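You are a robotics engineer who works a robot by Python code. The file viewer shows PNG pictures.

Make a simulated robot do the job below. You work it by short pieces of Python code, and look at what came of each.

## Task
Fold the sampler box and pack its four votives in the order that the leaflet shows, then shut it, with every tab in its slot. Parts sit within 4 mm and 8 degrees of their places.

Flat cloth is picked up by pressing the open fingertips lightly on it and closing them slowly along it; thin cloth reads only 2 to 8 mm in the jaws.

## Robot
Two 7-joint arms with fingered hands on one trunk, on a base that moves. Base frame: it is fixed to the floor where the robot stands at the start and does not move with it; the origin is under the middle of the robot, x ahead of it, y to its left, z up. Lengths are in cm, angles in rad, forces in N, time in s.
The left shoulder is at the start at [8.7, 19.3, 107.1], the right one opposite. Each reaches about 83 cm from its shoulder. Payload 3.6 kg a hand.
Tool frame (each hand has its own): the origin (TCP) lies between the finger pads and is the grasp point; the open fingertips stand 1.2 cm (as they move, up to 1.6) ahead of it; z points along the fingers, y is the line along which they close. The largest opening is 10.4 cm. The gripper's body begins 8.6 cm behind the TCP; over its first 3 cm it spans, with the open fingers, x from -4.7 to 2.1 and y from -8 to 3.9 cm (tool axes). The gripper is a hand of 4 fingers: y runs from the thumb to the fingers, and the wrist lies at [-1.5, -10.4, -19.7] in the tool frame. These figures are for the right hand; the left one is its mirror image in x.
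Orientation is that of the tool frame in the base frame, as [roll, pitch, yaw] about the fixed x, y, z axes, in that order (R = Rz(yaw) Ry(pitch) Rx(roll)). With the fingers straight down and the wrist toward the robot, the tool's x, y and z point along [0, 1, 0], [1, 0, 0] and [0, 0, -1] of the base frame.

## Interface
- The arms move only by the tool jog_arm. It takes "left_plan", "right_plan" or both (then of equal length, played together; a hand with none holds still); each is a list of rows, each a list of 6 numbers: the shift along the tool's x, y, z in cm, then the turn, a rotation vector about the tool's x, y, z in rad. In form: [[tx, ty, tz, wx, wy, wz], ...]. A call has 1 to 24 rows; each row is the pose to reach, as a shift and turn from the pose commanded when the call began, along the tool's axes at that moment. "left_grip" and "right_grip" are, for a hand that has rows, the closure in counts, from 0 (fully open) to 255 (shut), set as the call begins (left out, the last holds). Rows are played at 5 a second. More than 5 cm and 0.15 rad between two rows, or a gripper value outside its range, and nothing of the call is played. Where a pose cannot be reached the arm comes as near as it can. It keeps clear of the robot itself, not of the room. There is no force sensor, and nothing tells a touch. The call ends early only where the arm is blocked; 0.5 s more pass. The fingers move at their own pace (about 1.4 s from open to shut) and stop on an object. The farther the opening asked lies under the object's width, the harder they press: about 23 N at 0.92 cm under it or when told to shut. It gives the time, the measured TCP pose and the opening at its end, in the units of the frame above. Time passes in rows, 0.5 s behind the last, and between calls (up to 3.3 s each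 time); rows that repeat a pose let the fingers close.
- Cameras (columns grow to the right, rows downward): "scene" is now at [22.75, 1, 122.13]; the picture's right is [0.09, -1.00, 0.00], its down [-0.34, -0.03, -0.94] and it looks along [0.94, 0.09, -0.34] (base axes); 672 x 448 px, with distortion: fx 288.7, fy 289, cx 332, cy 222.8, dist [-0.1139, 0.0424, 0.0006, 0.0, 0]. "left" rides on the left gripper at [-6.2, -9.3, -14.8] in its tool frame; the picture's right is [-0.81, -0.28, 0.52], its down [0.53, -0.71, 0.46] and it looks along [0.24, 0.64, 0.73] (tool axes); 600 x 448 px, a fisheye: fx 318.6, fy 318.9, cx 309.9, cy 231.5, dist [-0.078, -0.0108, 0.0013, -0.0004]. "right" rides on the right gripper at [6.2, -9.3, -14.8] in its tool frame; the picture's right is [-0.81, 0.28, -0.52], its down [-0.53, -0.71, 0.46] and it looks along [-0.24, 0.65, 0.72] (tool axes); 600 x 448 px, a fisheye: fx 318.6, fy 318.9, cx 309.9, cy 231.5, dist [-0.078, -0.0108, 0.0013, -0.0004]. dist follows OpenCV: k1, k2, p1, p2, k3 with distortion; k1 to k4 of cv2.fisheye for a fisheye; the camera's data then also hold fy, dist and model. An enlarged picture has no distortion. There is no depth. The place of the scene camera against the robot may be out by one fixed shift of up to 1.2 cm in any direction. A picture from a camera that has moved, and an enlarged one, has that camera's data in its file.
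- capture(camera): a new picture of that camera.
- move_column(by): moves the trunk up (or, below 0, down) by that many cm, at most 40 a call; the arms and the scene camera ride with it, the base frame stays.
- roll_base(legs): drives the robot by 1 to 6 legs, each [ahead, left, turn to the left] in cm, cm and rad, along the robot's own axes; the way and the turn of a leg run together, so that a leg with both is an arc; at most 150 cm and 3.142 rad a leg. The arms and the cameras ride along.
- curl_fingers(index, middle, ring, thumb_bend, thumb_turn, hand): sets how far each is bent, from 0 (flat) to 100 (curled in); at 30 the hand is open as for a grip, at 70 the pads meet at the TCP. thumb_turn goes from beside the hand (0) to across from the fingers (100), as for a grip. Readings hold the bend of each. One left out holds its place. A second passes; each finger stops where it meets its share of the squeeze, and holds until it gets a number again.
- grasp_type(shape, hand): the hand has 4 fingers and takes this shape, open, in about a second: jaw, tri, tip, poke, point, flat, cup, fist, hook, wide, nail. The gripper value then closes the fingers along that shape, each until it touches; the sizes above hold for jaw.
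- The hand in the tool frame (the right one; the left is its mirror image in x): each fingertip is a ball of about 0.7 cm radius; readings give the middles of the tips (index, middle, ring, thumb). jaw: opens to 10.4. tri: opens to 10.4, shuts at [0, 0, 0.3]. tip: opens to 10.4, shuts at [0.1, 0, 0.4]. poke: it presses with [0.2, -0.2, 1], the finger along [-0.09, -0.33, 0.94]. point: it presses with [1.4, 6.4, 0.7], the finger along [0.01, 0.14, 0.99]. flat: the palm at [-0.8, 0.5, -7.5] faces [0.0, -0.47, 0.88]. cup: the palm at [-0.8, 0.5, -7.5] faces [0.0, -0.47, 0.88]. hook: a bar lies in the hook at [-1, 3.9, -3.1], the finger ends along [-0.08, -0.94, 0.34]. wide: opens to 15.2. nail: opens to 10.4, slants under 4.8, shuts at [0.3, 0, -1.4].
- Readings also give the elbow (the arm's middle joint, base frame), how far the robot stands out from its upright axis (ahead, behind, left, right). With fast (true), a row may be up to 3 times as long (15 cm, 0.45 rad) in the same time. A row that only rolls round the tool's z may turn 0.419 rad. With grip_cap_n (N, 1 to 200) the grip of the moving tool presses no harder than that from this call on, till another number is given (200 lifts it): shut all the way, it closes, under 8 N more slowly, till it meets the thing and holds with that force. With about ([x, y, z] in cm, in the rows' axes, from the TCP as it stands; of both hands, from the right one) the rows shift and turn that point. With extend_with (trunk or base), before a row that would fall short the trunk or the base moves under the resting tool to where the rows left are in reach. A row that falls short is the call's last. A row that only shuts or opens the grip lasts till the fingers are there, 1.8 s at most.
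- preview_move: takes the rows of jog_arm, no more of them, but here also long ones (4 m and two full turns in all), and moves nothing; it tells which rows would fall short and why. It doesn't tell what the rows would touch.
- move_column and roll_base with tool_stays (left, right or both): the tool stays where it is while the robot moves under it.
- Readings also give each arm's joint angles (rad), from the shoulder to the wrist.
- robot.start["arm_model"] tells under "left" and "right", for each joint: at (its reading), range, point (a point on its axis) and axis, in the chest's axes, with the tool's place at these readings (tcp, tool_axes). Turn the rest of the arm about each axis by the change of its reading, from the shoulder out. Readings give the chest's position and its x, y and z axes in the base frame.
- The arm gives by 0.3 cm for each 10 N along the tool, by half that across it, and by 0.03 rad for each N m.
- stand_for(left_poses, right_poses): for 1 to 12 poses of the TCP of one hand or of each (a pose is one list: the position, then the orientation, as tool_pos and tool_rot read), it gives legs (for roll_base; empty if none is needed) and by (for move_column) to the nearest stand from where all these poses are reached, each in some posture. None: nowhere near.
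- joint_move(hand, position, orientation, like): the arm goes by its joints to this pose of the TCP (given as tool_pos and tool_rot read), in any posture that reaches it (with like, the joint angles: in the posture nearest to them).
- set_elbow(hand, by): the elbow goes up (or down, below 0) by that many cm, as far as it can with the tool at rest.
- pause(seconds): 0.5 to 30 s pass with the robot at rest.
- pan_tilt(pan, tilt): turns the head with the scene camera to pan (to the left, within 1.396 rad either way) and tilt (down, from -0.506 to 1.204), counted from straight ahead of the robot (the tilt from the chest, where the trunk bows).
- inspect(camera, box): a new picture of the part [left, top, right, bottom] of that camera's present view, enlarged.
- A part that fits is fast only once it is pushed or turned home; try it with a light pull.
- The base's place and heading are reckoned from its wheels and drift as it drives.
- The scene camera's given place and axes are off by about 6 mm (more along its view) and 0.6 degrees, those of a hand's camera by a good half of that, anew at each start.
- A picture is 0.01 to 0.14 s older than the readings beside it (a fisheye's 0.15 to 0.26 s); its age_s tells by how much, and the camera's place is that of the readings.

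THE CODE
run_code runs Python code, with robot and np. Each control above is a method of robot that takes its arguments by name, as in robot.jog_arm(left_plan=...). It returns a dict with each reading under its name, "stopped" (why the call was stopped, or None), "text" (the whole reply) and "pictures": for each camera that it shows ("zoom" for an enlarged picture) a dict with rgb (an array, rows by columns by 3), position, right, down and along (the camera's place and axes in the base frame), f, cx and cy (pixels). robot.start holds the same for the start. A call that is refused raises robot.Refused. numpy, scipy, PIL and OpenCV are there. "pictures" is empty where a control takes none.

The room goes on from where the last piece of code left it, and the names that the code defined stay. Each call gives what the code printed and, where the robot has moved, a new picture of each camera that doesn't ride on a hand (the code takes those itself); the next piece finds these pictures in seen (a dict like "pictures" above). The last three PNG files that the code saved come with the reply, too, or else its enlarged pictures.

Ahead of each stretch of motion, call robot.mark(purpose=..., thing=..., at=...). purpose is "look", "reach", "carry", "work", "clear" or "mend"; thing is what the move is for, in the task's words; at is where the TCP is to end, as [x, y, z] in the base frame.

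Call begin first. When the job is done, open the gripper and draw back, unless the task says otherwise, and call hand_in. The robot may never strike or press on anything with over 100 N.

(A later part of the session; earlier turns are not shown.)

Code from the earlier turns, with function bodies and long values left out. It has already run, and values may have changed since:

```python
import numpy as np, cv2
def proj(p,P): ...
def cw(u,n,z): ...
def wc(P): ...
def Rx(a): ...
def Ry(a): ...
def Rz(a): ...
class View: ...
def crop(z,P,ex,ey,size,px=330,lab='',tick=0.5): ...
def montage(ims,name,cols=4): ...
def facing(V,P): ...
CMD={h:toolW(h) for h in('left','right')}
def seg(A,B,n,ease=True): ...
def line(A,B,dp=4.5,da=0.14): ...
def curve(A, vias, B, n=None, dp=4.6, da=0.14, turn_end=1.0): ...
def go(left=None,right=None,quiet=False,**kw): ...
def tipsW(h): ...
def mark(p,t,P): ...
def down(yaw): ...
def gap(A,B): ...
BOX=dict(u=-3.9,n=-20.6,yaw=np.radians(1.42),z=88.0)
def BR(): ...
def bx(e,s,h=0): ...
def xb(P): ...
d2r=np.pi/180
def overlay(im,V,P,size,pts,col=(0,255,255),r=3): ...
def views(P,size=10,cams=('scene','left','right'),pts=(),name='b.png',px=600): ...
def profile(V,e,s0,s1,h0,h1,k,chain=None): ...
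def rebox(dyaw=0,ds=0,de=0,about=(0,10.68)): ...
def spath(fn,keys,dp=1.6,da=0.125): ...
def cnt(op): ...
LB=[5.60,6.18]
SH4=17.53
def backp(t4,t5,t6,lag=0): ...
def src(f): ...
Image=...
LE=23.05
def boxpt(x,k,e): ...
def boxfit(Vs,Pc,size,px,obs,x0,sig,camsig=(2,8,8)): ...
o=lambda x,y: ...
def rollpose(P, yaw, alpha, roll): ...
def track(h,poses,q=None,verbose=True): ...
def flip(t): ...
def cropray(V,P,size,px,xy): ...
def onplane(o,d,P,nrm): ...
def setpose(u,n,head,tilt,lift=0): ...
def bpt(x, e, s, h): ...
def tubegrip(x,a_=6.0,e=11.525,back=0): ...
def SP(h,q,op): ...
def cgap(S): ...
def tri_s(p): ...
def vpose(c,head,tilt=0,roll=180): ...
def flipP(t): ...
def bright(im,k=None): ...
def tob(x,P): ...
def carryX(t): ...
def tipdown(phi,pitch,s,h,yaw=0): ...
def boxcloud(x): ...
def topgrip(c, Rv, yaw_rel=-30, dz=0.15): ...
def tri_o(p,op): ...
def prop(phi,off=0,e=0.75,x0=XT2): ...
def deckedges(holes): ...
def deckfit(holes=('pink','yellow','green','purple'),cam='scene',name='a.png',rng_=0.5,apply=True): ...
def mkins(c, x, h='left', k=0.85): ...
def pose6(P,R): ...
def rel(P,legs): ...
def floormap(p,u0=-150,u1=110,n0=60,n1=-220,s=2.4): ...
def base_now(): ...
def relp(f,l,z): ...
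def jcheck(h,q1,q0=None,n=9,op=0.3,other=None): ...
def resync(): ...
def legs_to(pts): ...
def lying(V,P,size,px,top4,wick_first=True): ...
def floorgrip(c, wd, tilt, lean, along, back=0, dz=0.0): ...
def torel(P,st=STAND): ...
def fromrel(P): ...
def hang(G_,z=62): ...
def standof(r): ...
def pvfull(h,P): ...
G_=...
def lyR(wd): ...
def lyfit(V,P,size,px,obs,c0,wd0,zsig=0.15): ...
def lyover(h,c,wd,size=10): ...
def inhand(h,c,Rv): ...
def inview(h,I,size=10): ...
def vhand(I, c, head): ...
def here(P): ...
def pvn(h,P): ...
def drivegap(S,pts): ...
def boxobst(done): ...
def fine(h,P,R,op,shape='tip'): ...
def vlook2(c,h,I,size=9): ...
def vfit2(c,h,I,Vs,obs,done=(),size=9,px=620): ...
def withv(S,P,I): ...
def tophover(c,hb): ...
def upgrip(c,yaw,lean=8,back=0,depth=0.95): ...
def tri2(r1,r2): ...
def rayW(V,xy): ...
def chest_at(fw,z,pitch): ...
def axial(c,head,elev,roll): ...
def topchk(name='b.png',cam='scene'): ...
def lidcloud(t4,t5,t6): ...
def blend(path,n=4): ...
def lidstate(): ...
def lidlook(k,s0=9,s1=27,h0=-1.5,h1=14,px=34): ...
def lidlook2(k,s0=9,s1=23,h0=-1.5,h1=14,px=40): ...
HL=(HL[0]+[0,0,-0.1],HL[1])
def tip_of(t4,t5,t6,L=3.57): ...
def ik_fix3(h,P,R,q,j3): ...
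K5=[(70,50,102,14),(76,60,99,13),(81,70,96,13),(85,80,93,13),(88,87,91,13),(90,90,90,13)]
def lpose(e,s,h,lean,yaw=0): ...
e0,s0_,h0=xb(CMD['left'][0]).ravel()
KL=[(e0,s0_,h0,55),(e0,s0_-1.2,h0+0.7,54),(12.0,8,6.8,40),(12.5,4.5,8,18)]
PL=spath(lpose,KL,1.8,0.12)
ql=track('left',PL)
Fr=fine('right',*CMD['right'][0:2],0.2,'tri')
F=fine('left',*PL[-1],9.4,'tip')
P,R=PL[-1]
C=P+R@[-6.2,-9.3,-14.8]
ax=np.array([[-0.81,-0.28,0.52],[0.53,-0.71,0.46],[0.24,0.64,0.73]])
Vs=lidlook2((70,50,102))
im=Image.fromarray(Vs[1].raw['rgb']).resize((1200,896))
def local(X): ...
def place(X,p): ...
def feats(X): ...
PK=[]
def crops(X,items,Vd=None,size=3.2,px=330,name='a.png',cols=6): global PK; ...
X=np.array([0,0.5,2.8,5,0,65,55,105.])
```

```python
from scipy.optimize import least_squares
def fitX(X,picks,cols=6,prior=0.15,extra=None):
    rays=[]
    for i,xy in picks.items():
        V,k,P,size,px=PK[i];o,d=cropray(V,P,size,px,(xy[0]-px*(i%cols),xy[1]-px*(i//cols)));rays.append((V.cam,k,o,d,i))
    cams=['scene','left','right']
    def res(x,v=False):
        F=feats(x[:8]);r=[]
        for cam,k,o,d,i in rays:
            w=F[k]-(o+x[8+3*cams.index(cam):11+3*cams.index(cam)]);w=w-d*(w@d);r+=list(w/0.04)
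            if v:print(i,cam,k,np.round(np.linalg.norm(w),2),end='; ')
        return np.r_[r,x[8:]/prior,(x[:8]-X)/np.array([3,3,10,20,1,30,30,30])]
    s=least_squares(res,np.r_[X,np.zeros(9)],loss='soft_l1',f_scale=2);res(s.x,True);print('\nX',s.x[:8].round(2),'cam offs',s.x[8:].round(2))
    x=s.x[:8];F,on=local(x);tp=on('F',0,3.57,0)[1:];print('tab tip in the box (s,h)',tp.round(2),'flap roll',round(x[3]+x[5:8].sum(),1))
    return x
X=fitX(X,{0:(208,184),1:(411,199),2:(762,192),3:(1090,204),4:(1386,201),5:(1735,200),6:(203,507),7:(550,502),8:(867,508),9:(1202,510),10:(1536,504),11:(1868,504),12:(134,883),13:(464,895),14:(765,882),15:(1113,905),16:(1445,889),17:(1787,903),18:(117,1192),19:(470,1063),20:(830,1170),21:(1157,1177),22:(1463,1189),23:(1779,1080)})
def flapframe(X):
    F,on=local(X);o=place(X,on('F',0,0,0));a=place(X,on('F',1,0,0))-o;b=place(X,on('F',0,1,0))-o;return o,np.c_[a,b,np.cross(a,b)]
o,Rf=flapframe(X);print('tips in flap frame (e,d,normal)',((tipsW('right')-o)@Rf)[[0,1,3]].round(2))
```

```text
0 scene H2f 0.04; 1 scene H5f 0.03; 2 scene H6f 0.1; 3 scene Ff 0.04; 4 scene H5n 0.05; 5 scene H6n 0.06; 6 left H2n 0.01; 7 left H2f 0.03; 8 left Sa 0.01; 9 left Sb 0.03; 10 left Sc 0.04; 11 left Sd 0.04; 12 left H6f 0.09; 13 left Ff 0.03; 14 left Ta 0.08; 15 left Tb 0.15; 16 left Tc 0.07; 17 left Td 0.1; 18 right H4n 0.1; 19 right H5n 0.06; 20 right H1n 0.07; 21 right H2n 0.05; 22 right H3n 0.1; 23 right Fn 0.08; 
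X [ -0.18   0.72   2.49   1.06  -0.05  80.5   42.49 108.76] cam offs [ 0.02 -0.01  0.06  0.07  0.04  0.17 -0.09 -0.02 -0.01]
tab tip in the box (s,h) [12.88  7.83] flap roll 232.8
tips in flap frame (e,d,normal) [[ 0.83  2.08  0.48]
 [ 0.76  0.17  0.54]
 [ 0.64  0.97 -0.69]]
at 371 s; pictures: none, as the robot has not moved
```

```python
def absorb(X):
    rebox(X[2],X[1],X[0],about=(LE/2,10.62));X=X.copy();X[:3]=0;return X
BOXprev=dict(BOX);X=absorb(X);print(BOX,np.degrees(BOX['yaw']),bx(0,10.68),bx(LE,10.68),bx(0,17.53))
def chainX(X,k='n'):
    F=feats(X);return [F[n+k] for n in('H1','H2','H3','H4','H5','H6','F')]
Vr=View('right');Vs_=View('scene')
ims=[profile(Vr,0,9,21,-1.5,12,70,chainX(X)),profile(Vs_,LE,9,21,-1.5,12,70,chainX(X,'f'))];montage(ims,'a.png',2)
print(xb(wc(Vr.p['position'])),xb(wc(Vs_.p['position'])))
```

```text
{'u': np.float64(-0.43452185414224054), 'n': np.float64(-18.9256826861794), 'yaw': np.float64(0.07667974966560351), 'z': np.float64(88.12062003530353)} 4.393426029958767 [  0.38 -29.57  88.12] [ 23.37 -27.81  88.12] [  0.91 -36.4   88.12]
[-14.61  17.13  -0.53] [-31.21  14.76  48.32]
at 371 s; pictures: a.png
```

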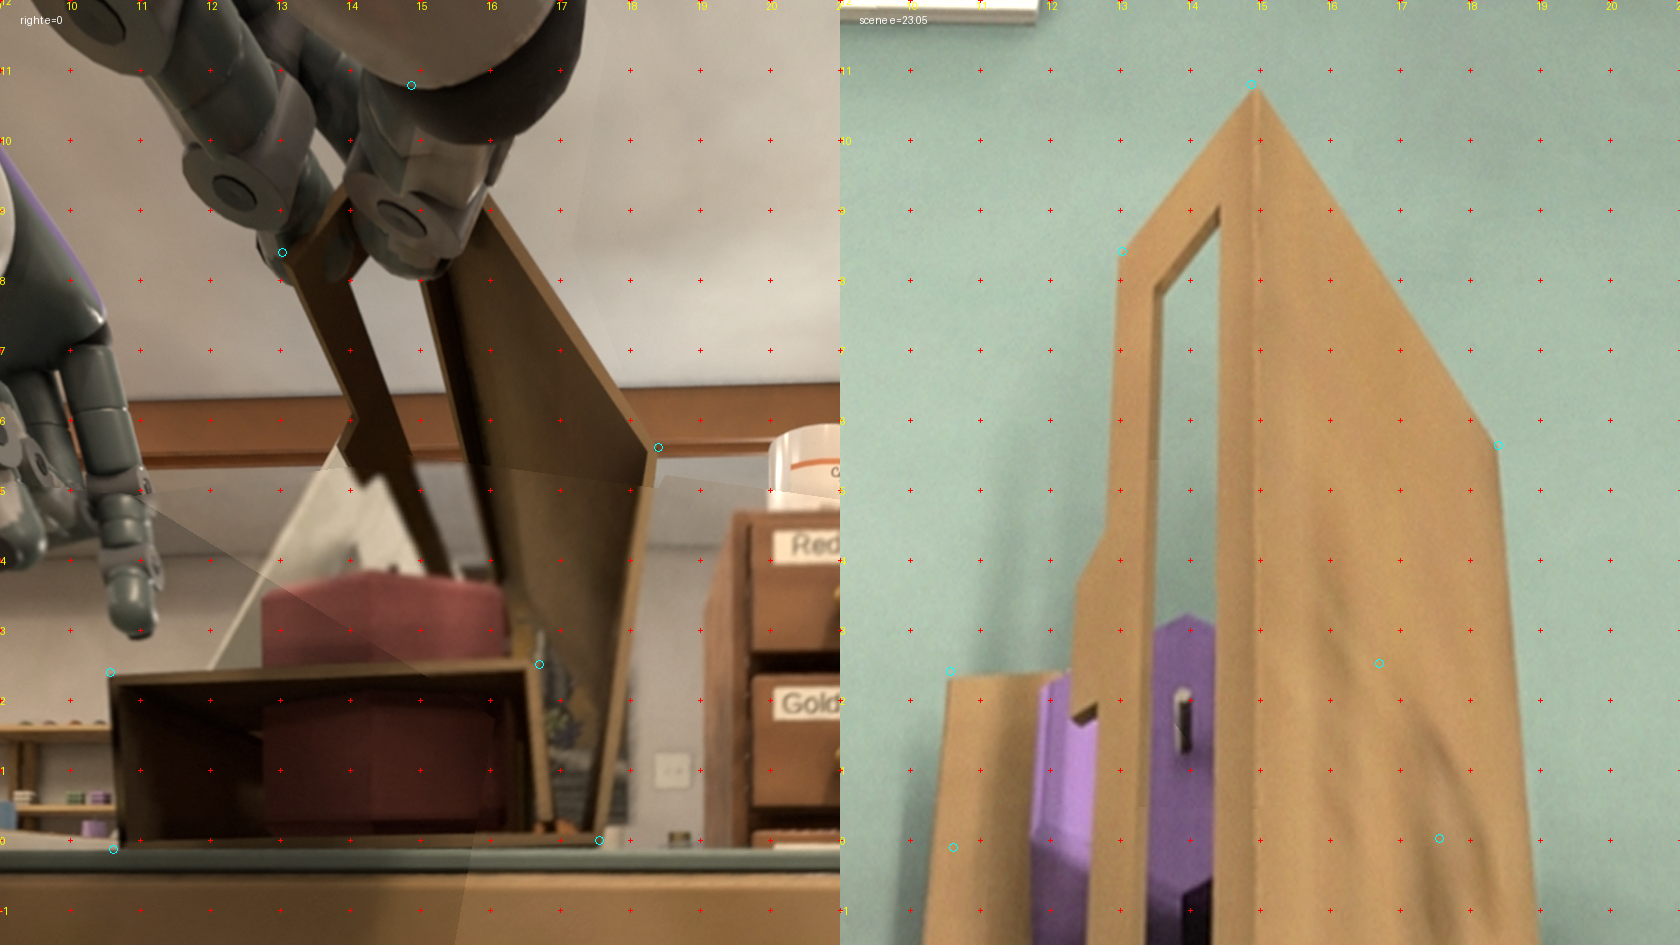

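```python
X=np.array([0,0,0,0.2,0,81.3,42.7,108.7])
def edgeL(e,s,h,lean):
    R=BR()@down(0)@Ry(-lean*d2r);return bx(e,s,h)-R@[0.03,0,0.35],R
# present left pose in the new box frame
Pl,Rl=CMD['left'];cur=xb(Pl+Rl@[0.03,0,0.35]).ravel();print(cur.round(2))
W1=edgeL(11.6,9.3,5.0,30);W2=edgeL(11.5,10.35,3.9,32);W3=edgeL(11.5,10.35,3.05,32)
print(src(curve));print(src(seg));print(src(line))
def setG(X,P,R):
    global G_;o,Rf=flapframe(X);G_=(Rf.T@(P-o),Rf.T@R)
def backq(t4,t5,t6,lag=0):
    o,Rf=flapframe(np.array([0,0,0,0.2,0,t4,t5,t6]));piv=np.array([0.8,1.0,0])
    # extra roll about the pinch
    Rl=Rf.T@BR()@Rx(-lag*d2r)@BR().T@Rf
    return o+Rf@(piv+Rl@(G_[0]-piv)),Rf@Rl@G_[1]
setG(X,*CMD['right']);print(backq(*X[5:])[0]-CMD['right'][0])
K5=[(81.3,42.7,108.7,0),(82,55,106,0),(83,67,101,0),(85,78,96,0),(87,85,93,0),(90,90,90,0)]
FL=fine('left',*W3,4.7,'tip')
for k in K5:
    F=fine('right',*backq(*k),0.2,'tri');print(k,tip_of(*k[:3]),'hands',gap(F,FL),'lid-left',gap(lidcloud(*k[:3]),FL),'counter',cgap(F),'cam',xb(backq(*k)[0]+backq(*k)[1]@[6.2,-9.3,-14.8]).round(1))
P5=spath(backq,K5,1.0,0.07);qs=track('right',P5);print(pvn('right',P5))
```

```text
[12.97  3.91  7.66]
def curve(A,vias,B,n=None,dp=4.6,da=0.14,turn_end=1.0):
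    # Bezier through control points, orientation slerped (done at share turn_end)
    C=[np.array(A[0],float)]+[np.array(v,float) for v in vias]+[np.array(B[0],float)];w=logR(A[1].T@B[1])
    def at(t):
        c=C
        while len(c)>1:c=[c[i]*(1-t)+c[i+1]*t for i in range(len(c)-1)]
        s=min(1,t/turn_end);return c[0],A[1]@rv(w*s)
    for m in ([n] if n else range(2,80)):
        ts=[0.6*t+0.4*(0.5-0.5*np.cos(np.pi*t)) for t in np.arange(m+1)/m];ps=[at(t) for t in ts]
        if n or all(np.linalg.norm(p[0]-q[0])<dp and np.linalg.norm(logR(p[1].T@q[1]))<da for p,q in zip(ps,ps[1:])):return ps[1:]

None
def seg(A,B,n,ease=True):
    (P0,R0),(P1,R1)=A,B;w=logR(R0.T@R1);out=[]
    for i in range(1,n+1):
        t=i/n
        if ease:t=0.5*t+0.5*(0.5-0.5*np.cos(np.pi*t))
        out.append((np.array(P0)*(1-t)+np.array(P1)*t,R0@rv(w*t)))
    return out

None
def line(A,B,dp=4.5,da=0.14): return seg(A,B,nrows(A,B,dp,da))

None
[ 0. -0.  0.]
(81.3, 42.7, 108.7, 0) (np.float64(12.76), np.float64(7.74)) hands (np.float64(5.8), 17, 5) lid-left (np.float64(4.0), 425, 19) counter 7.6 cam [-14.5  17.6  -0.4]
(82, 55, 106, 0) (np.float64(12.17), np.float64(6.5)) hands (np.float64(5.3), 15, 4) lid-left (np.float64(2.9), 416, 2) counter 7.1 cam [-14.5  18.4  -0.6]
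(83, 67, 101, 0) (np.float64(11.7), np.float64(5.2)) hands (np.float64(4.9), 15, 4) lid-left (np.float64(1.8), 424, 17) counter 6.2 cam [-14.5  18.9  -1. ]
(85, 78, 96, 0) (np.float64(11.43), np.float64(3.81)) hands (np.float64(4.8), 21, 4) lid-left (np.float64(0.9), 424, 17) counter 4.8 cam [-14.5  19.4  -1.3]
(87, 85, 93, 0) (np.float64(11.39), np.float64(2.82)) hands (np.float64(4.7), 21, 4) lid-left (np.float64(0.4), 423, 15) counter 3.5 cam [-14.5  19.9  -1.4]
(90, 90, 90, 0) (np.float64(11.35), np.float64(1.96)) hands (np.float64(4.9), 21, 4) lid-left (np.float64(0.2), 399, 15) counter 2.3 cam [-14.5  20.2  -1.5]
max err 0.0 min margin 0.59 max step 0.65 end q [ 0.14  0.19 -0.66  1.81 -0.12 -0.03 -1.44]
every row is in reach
at 371 s; pictures: scene
```

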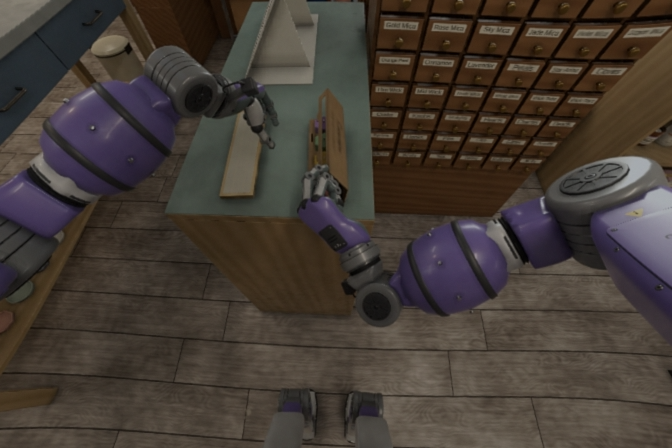

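```python
PL=curve(CMD['left'],[W1[0]],W2,dp=1.8,da=0.1)+seg(W2,W3,3)
print(len(PL),pvn('left',PL))
mark('reach','box: steady its front edge',W3[0])
r=go(left=PL,left_grip=cnt(3.6));lidstate();print('left tips',xb(tipsW('left'))[[0,3]].round(2))
Vr=View('right');Vs_=View('scene')
ims=[profile(Vr,0,8,21,-1.5,12,65,chainX(X)),profile(Vs_,LE,8,21,-1.5,12,65,chainX(X,'f'))];montage(ims,'a.png',2)
views(bx(11.5,10.6,2.6),12,cams=('scene','left'),px=850,pts=[bx(e,10.62,2.39) for e in(6,9,11.5,14,17)]);
```

```text
9 every row is in reach
["left joints allow a turn about the tool's z of: [0.524, -2.443]"]
left tcp [ 11.88 -28.2   91.6 ] off [0.07 0.   0.12] rot off deg [ 0.08  0.04 -0.22] open 3.59 q [ 0.85  0.59 -0.78  1.67  0.67 -0.88  0.99]
tips [[1.08, 0.38, 0.35], [-0.89, 0.3, 0.37], [0.08, -0.76, 0.24]] lag by tips 2.3 box [[0.79, 13.19, 9.33], [0.76, 14.36, 10.91], [0.62, 14.68, 9.52]] left [-0.03, 2.49, 0.43] [-0.02, -2.6, 0.34]
left tips [[14.05 10.45  3.13]
 [ 8.96 10.38  3.2 ]]
at 373 s; pictures: scene, a.png, b.png
```

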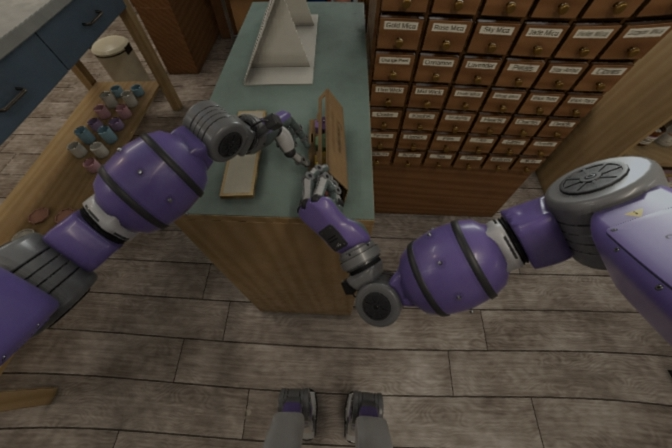

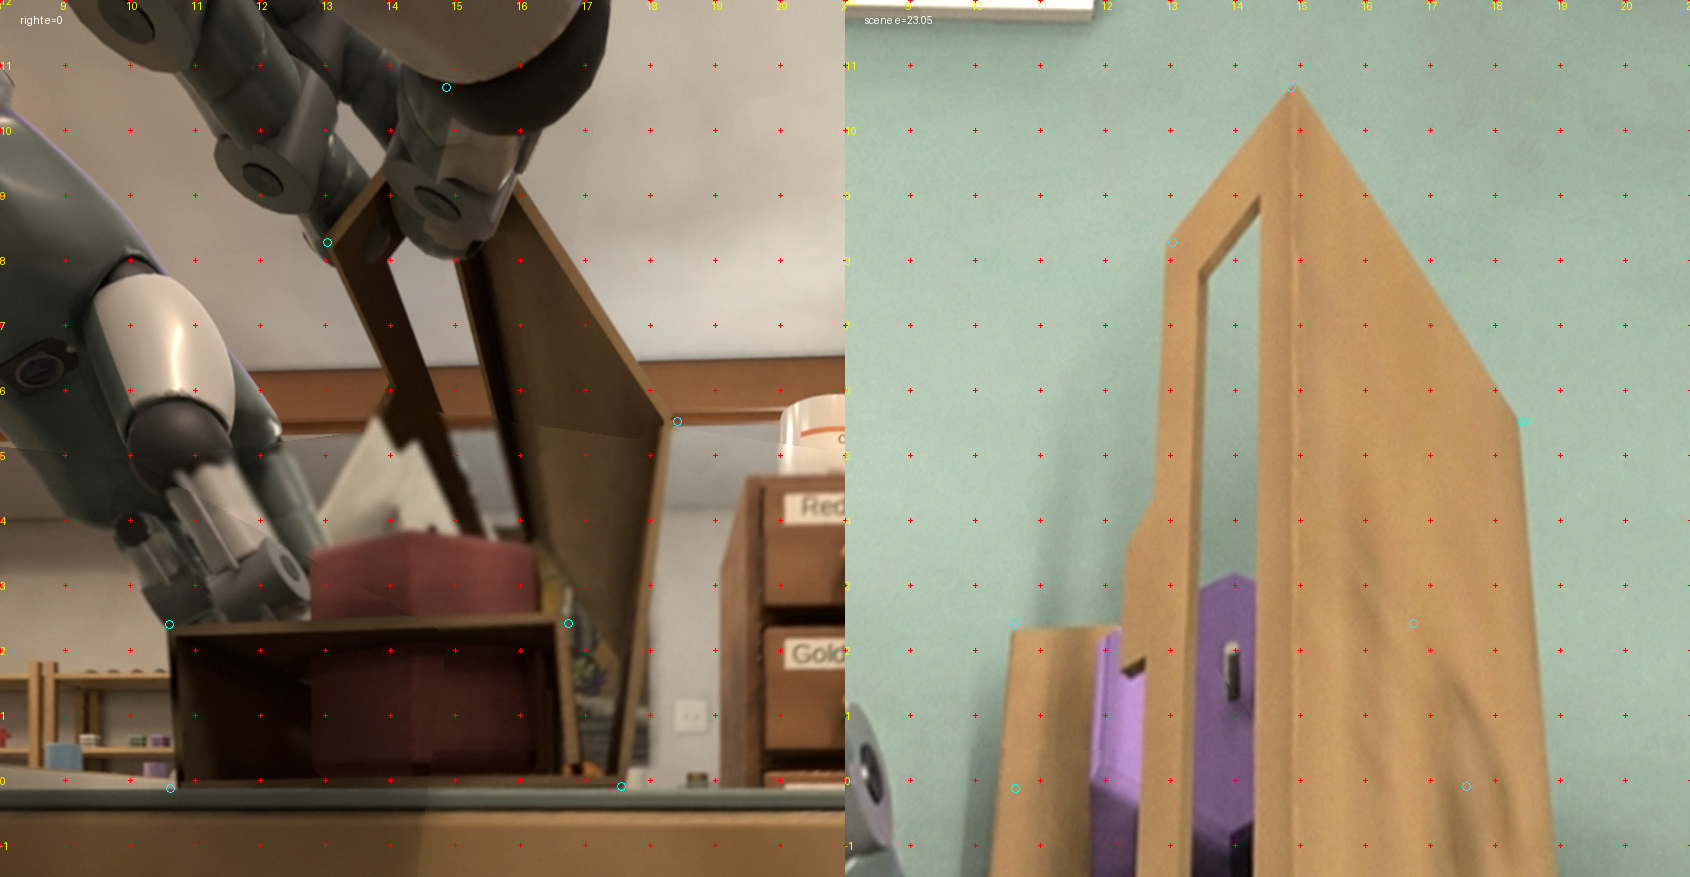

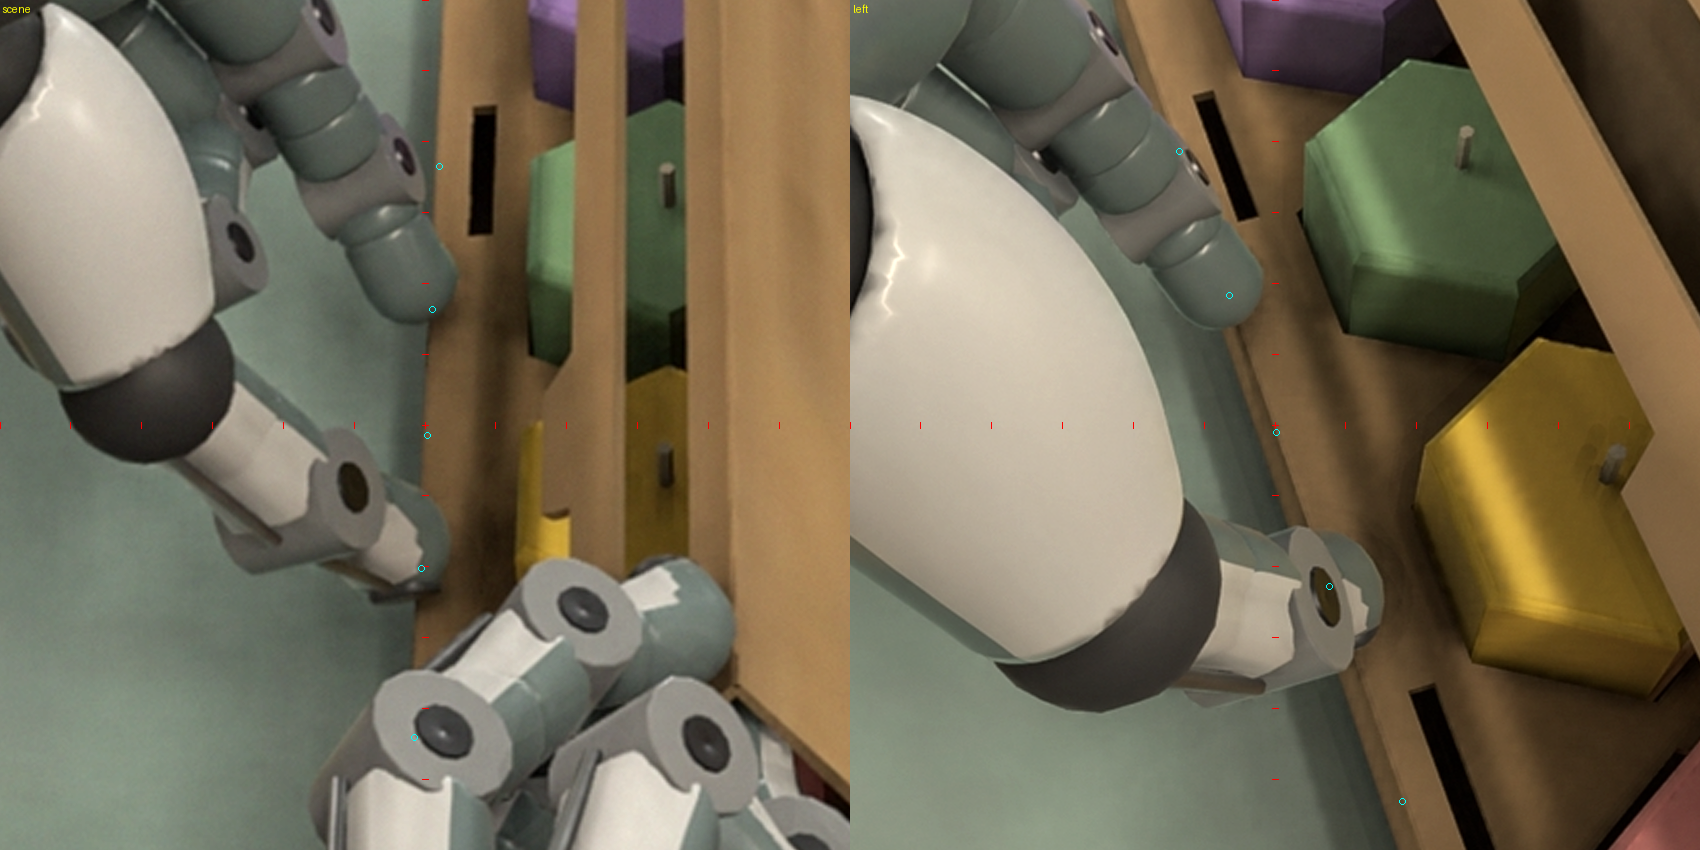

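```python
Vr=View('right');P=cw(*bx(0,16.9,0.3))
z=Vr.zoom(P,45)
im=crop([z],P,*facing(Vr,P),3.0,900,'foot',0.25)
arr=np.asarray(im).astype(float);im2=Image.fromarray((255*(arr/255)**0.55).astype(np.uint8))
montage([im,im2],'a.png',2)
```

```text
at 373 s; pictures: a.png
```

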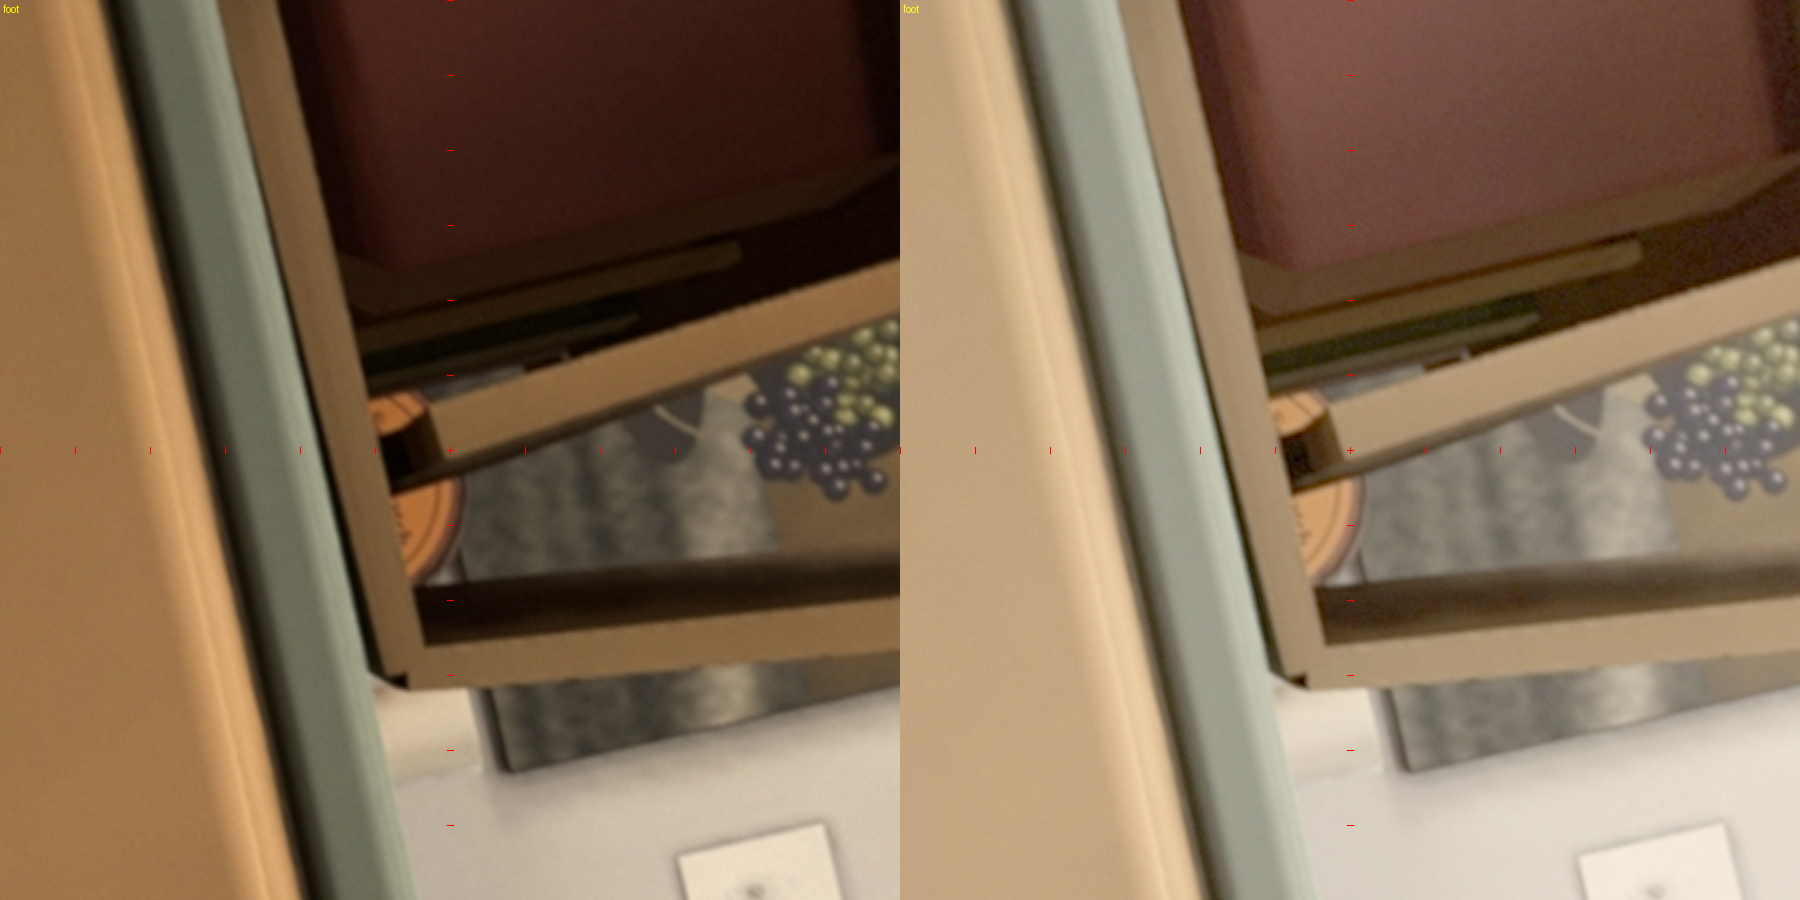

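```python
KA=[(81.3,42.7,108.7,0),(82,55,106,0),(84,73,98,0)]
PA=spath(backq,KA,0.8,0.06);print(len(PA),tip_of(*KA[-1][:3]))
mark('work','lid: fold it over the votives',PA[-1][0])
r=go(right=PA);lidstate()
X=np.array([0,0,0,0.2,0,84,73,98.])
def sidelook(X,h1=11):
    Vr=View('right');Vs_=View('scene')
    ims=[profile(Vr,0,8,20,-1.5,h1,75,chainX(X)),profile(Vs_,LE,8,20,-1.5,h1,75,chainX(X,'f'))];montage(ims,'a.png',2)
sidelook(X)
F=feats(X);views(bx(11.5,11.3,3.2),18,cams=('scene','left'),px=900,pts=[F[k] for k in 'Sa Sb Sc Sd Ta Tb Tc Td Ff H6f H2f'.split()]);
```

```text
10 (np.float64(11.5), np.float64(4.46))
["right joints allow a turn about the tool's z of: [6.283, -0.873]"]
right tcp [  0.94 -30.62  95.16] off [-0.03  0.1   0.05] rot off deg [ 0.14 -0.19  0.2 ] open 0.0 q [ 1.29  0.41 -2.17  1.82  1.97  1.28 -2.36]
tips [[1.08, 0.22, 0.45], [-0.87, 0.38, 0.36], [0.08, -0.76, 0.24]] lag by tips -4.7 box [[0.96, 11.35, 6.04], [0.82, 11.59, 7.98], [0.69, 12.5, 6.81]] left [-0.03, 2.49, 0.43] [-0.02, -2.6, 0.34]
at 376 s; pictures: scene, a.png, b.png
```

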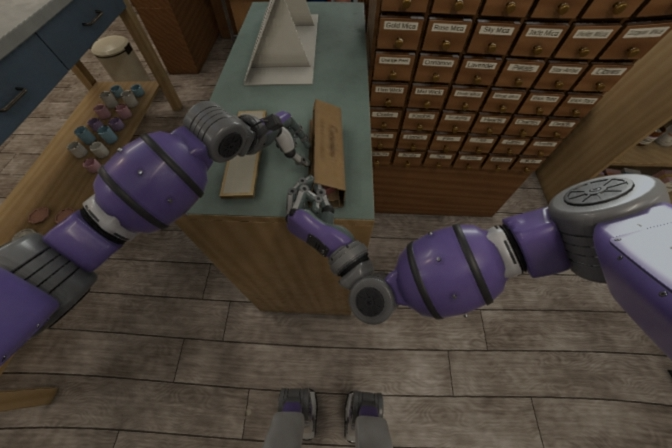

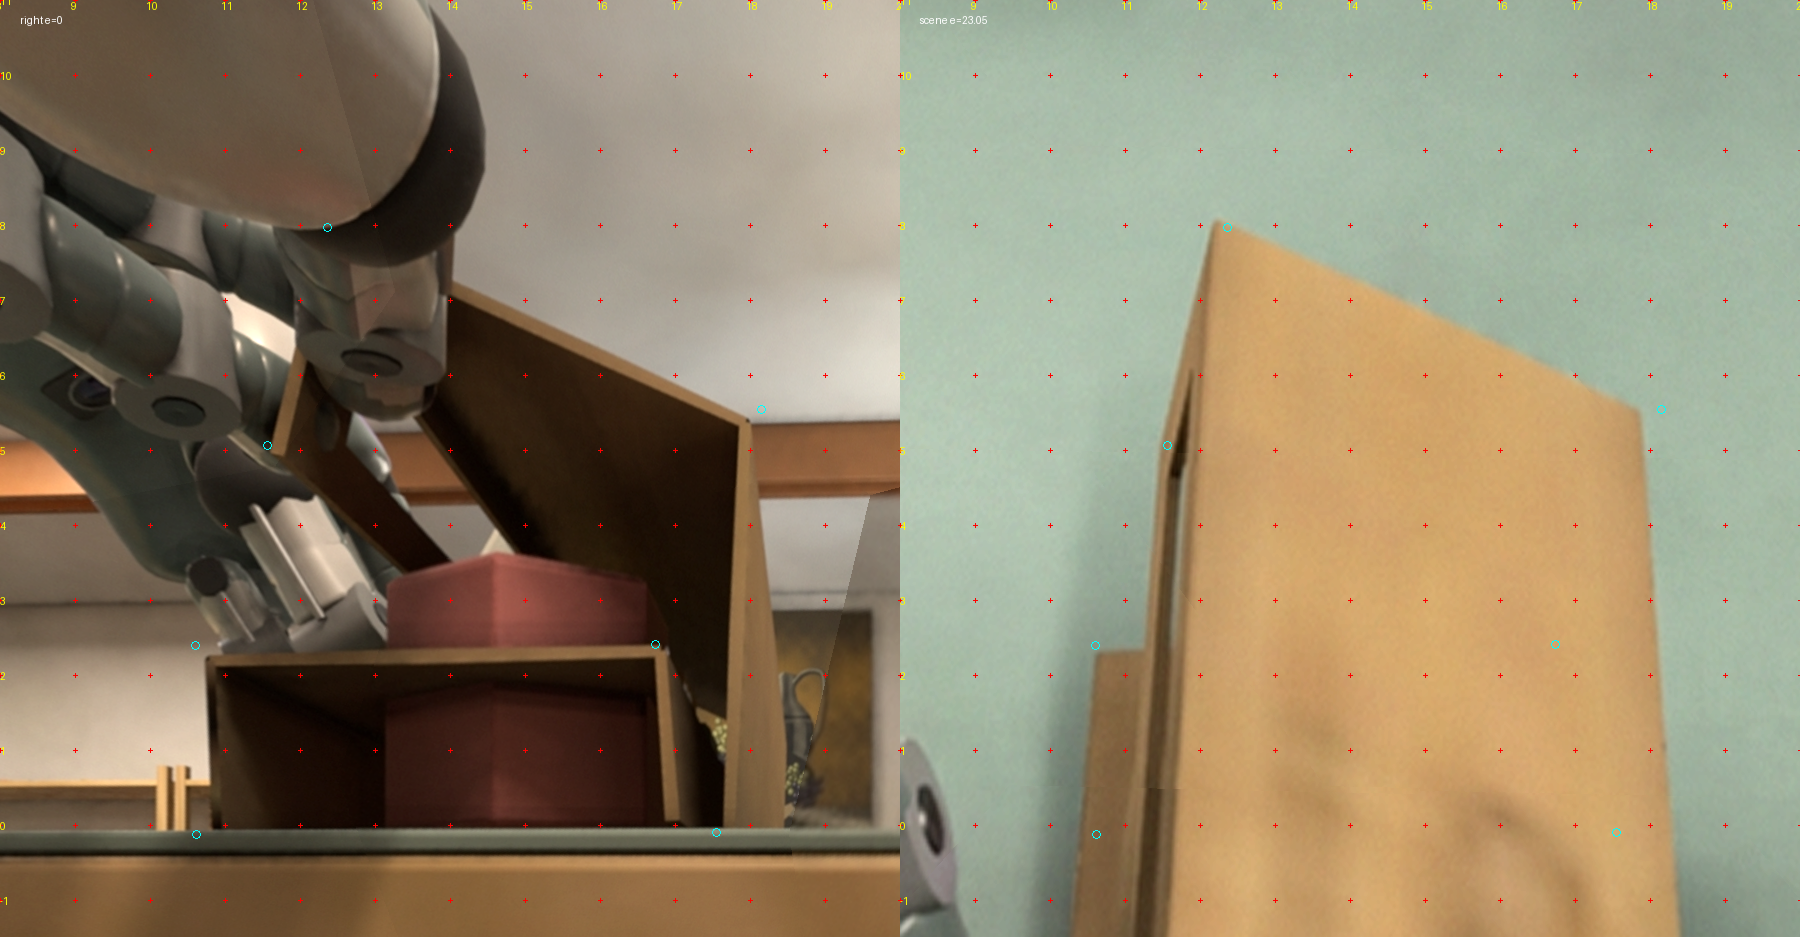

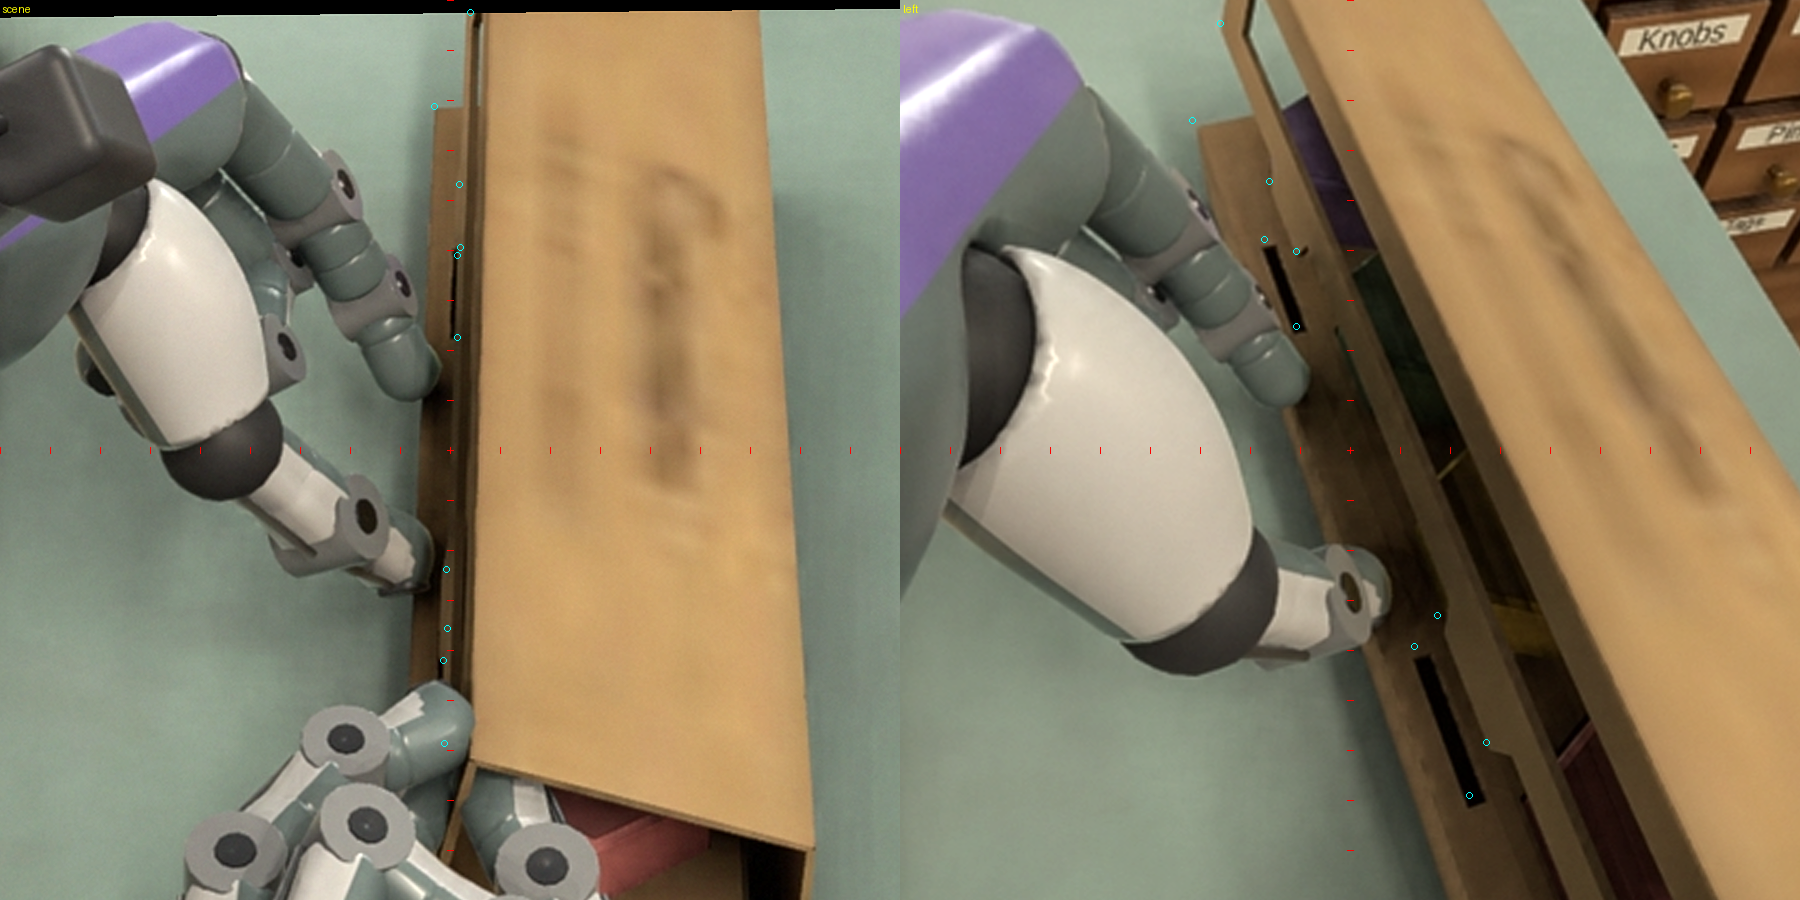

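```python
def angs(s,h,c):
    H6=np.array([s,h])-3.57*np.array([np.cos(c*d2r),np.sin(c*d2r)]);v=H6-[SH4,-0.075];D=np.linalg.norm(v);a,b=LB
    t5=np.pi-np.arccos((a*a+b*b-D*D)/(2*a*b));t4=np.arctan2(v[1],v[0])-np.arccos((a*a+D*D-b*b)/(2*a*D))
    return t4/d2r,t5/d2r,c-(t4+t5)/d2r
def tipq(s,h,c): return backq(*angs(s,h,c))
print(angs(11.5,4.46,255),angs(11.42,2.85,264),angs(11.42,1.96,270))
PB=spath(tipq,[(11.5,4.46,255),(11.42,2.85,264)],0.45,0.045);print(len(PB))
mark('work','lid: lower the tabs to their slots',PB[-1][0])
r=go(right=PB);lidstate()
X=np.r_[0,0,0,0.2,0,angs(11.42,2.85,264)]
sidelook(X,8.5)
def slotlook(X):
    F=feats(X);V=View('left');ims=[]
    for e in (6.1,16.9):
        P=cw(*bx(e,11.33,2.6));im=crop([V.zoom(P,45)],P,*facing(V,P),5,900,'e=%g'%e,0.5);arr=np.asarray(im).astype(float);im=Image.fromarray((255*(arr/255)**0.7).astype(np.uint8))
        overlay(im,V,P,5,[cw(*F[k]) for k in 'Sa Sb Sc Sd Ta Tb Tc Td'.split()]);ims.append(im)
    montage(ims,'b.png',2);return V
Vl=slotlook(X)
```

```text
(np.float64(84.02328690975723), np.float64(72.98601145744995), np.float64(97.99070163279282)) (np.float64(86.11939082330844), np.float64(85.61657347223533), np.float64(92.26403570445623)) (np.float64(89.2838085801544), np.float64(90.66577959019573), np.float64(90.05041182964987))
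4
["right joints allow a turn about the tool's z of: [6.283, -0.698]"]
right tcp [  0.84 -30.24  93.48] off [-0.09  0.   -0.05] rot off deg [ 0.05 -0.19  0.05] open 0.0 q [ 1.3   0.4  -2.18  1.81  2.06  1.24 -2.51]
tips [[0.93, 0.28, 0.37], [-0.88, 0.31, 0.33], [0.0, -0.93, 0.2]] lag by tips -0.9 box [[0.81, 11.07, 4.45], [0.72, 11.13, 6.26], [0.57, 12.32, 5.32]] left [-0.08, 2.52, 0.38] [-0.02, -2.6, 0.34]
at 377 s; pictures: scene, a.png, b.png
```

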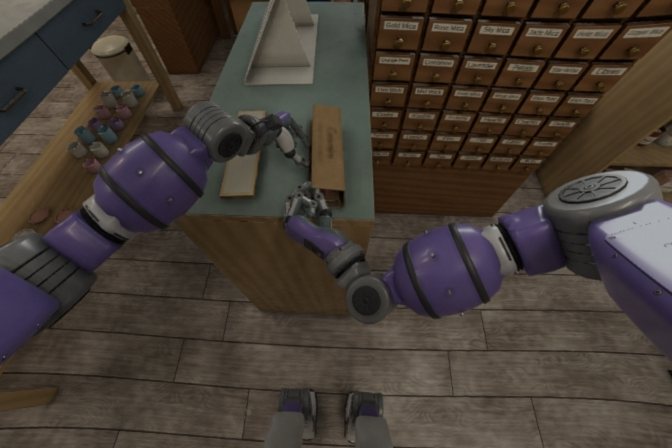

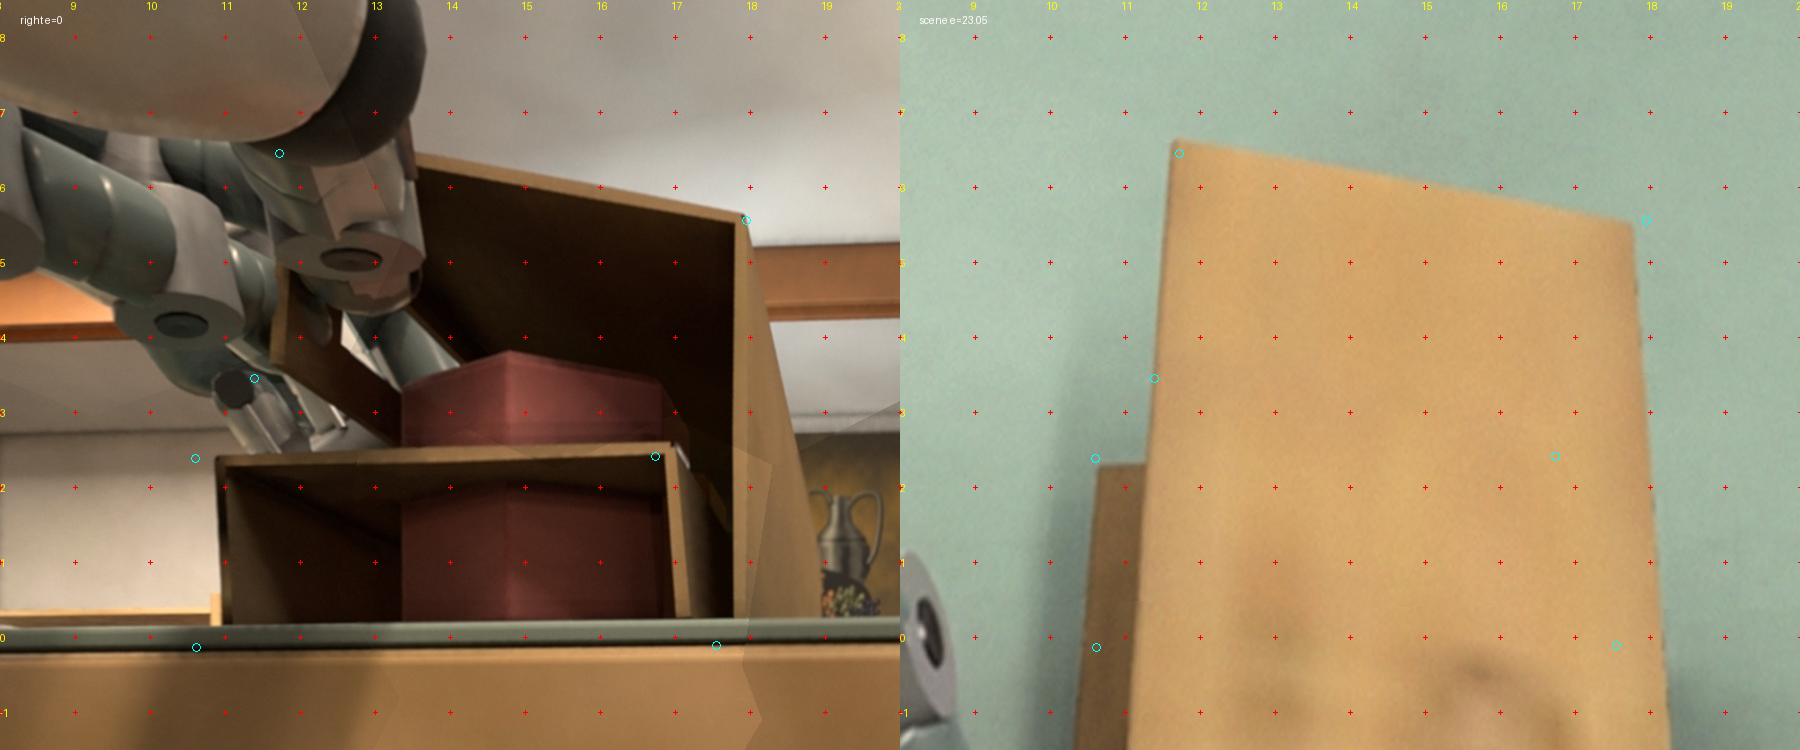

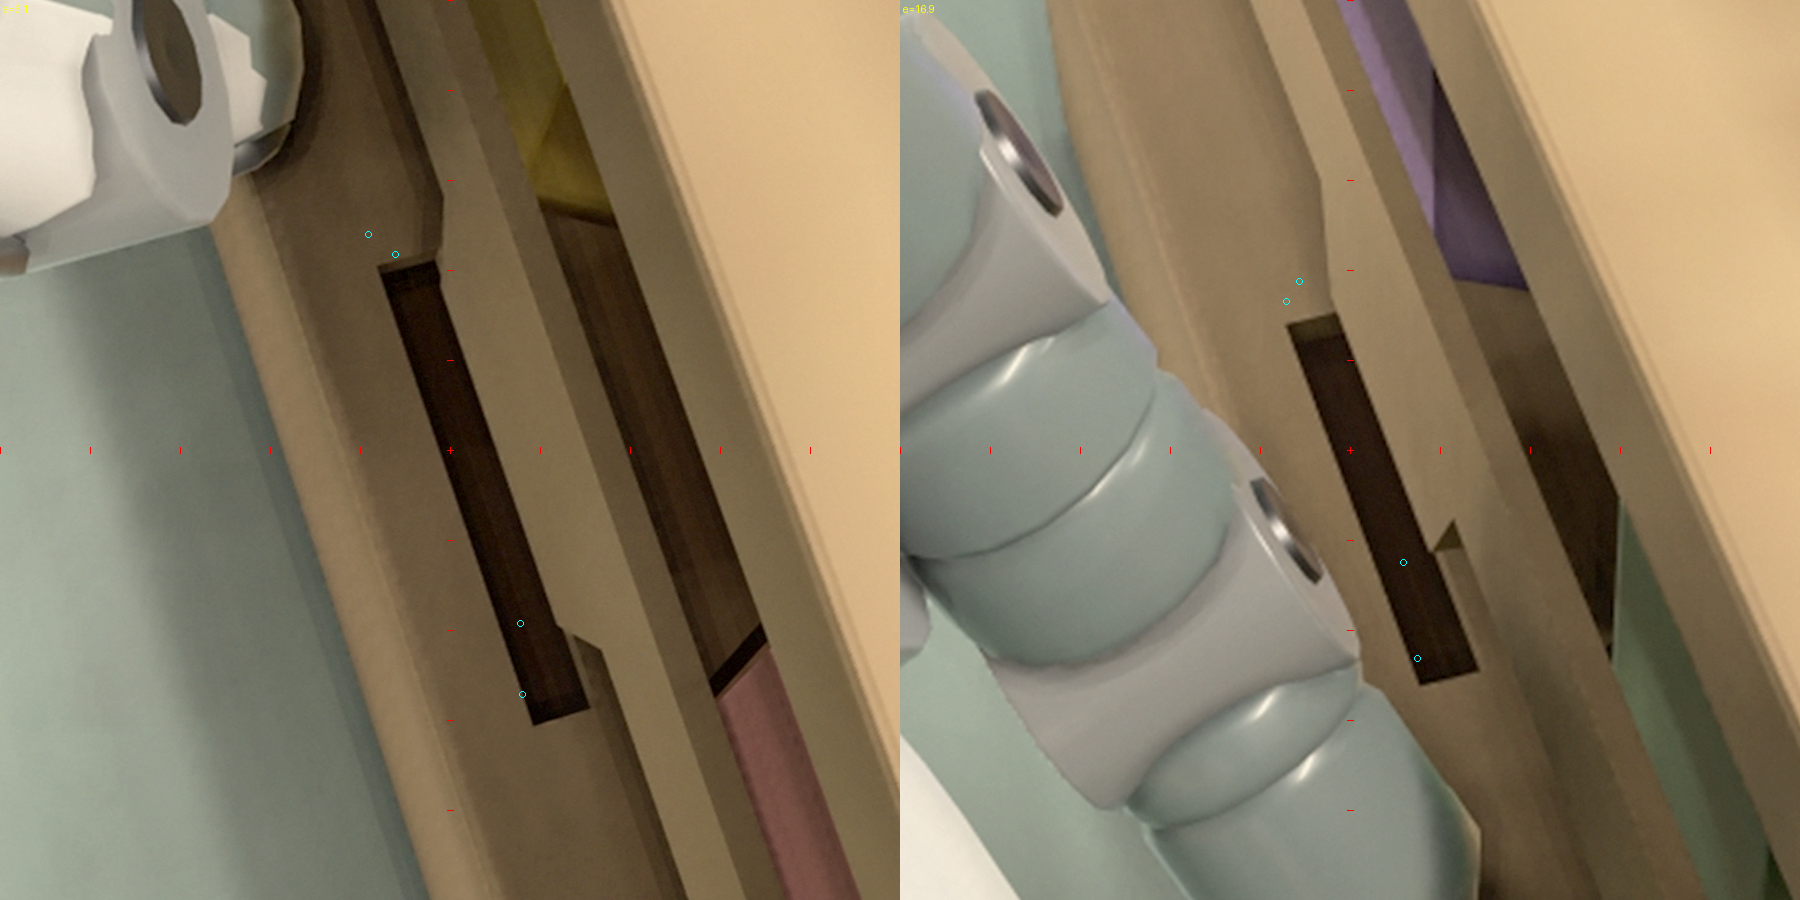

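```python
PC=[tipq(11.36,2.62,265),tipq(11.34,2.4,266),tipq(11.34,2.22,266.5),tipq(11.34,2.07,267)]
mark('work','lid: tabs into their slots',PC[-1][0])
r=go(right=PC);lidstate()
X=np.r_[0,0,0,0.2,0,angs(11.34,2.2,267)]
sidelook(X,8.5);Vl=slotlook(X)
```

```text
["right joints allow a turn about the tool's z of: [6.283, -0.698]"]
right tcp [  0.85 -30.15  92.85] off [-0.07 -0.12  0.11] rot off deg [ 0.21 -0.29  0.13] open 0.0 q [ 1.3   0.39 -2.19  1.8   2.08  1.22 -2.55]
tips [[0.93, 0.28, 0.37], [-0.88, 0.31, 0.33], [0.0, -0.93, 0.2]] lag by tips -0.9 box [[0.82, 11.03, 3.81], [0.73, 10.99, 5.62], [0.58, 12.23, 4.74]] left [-0.08, 2.49, 0.43] [-0.02, -2.6, 0.34]
at 378 s; pictures: scene, a.png, b.png
```

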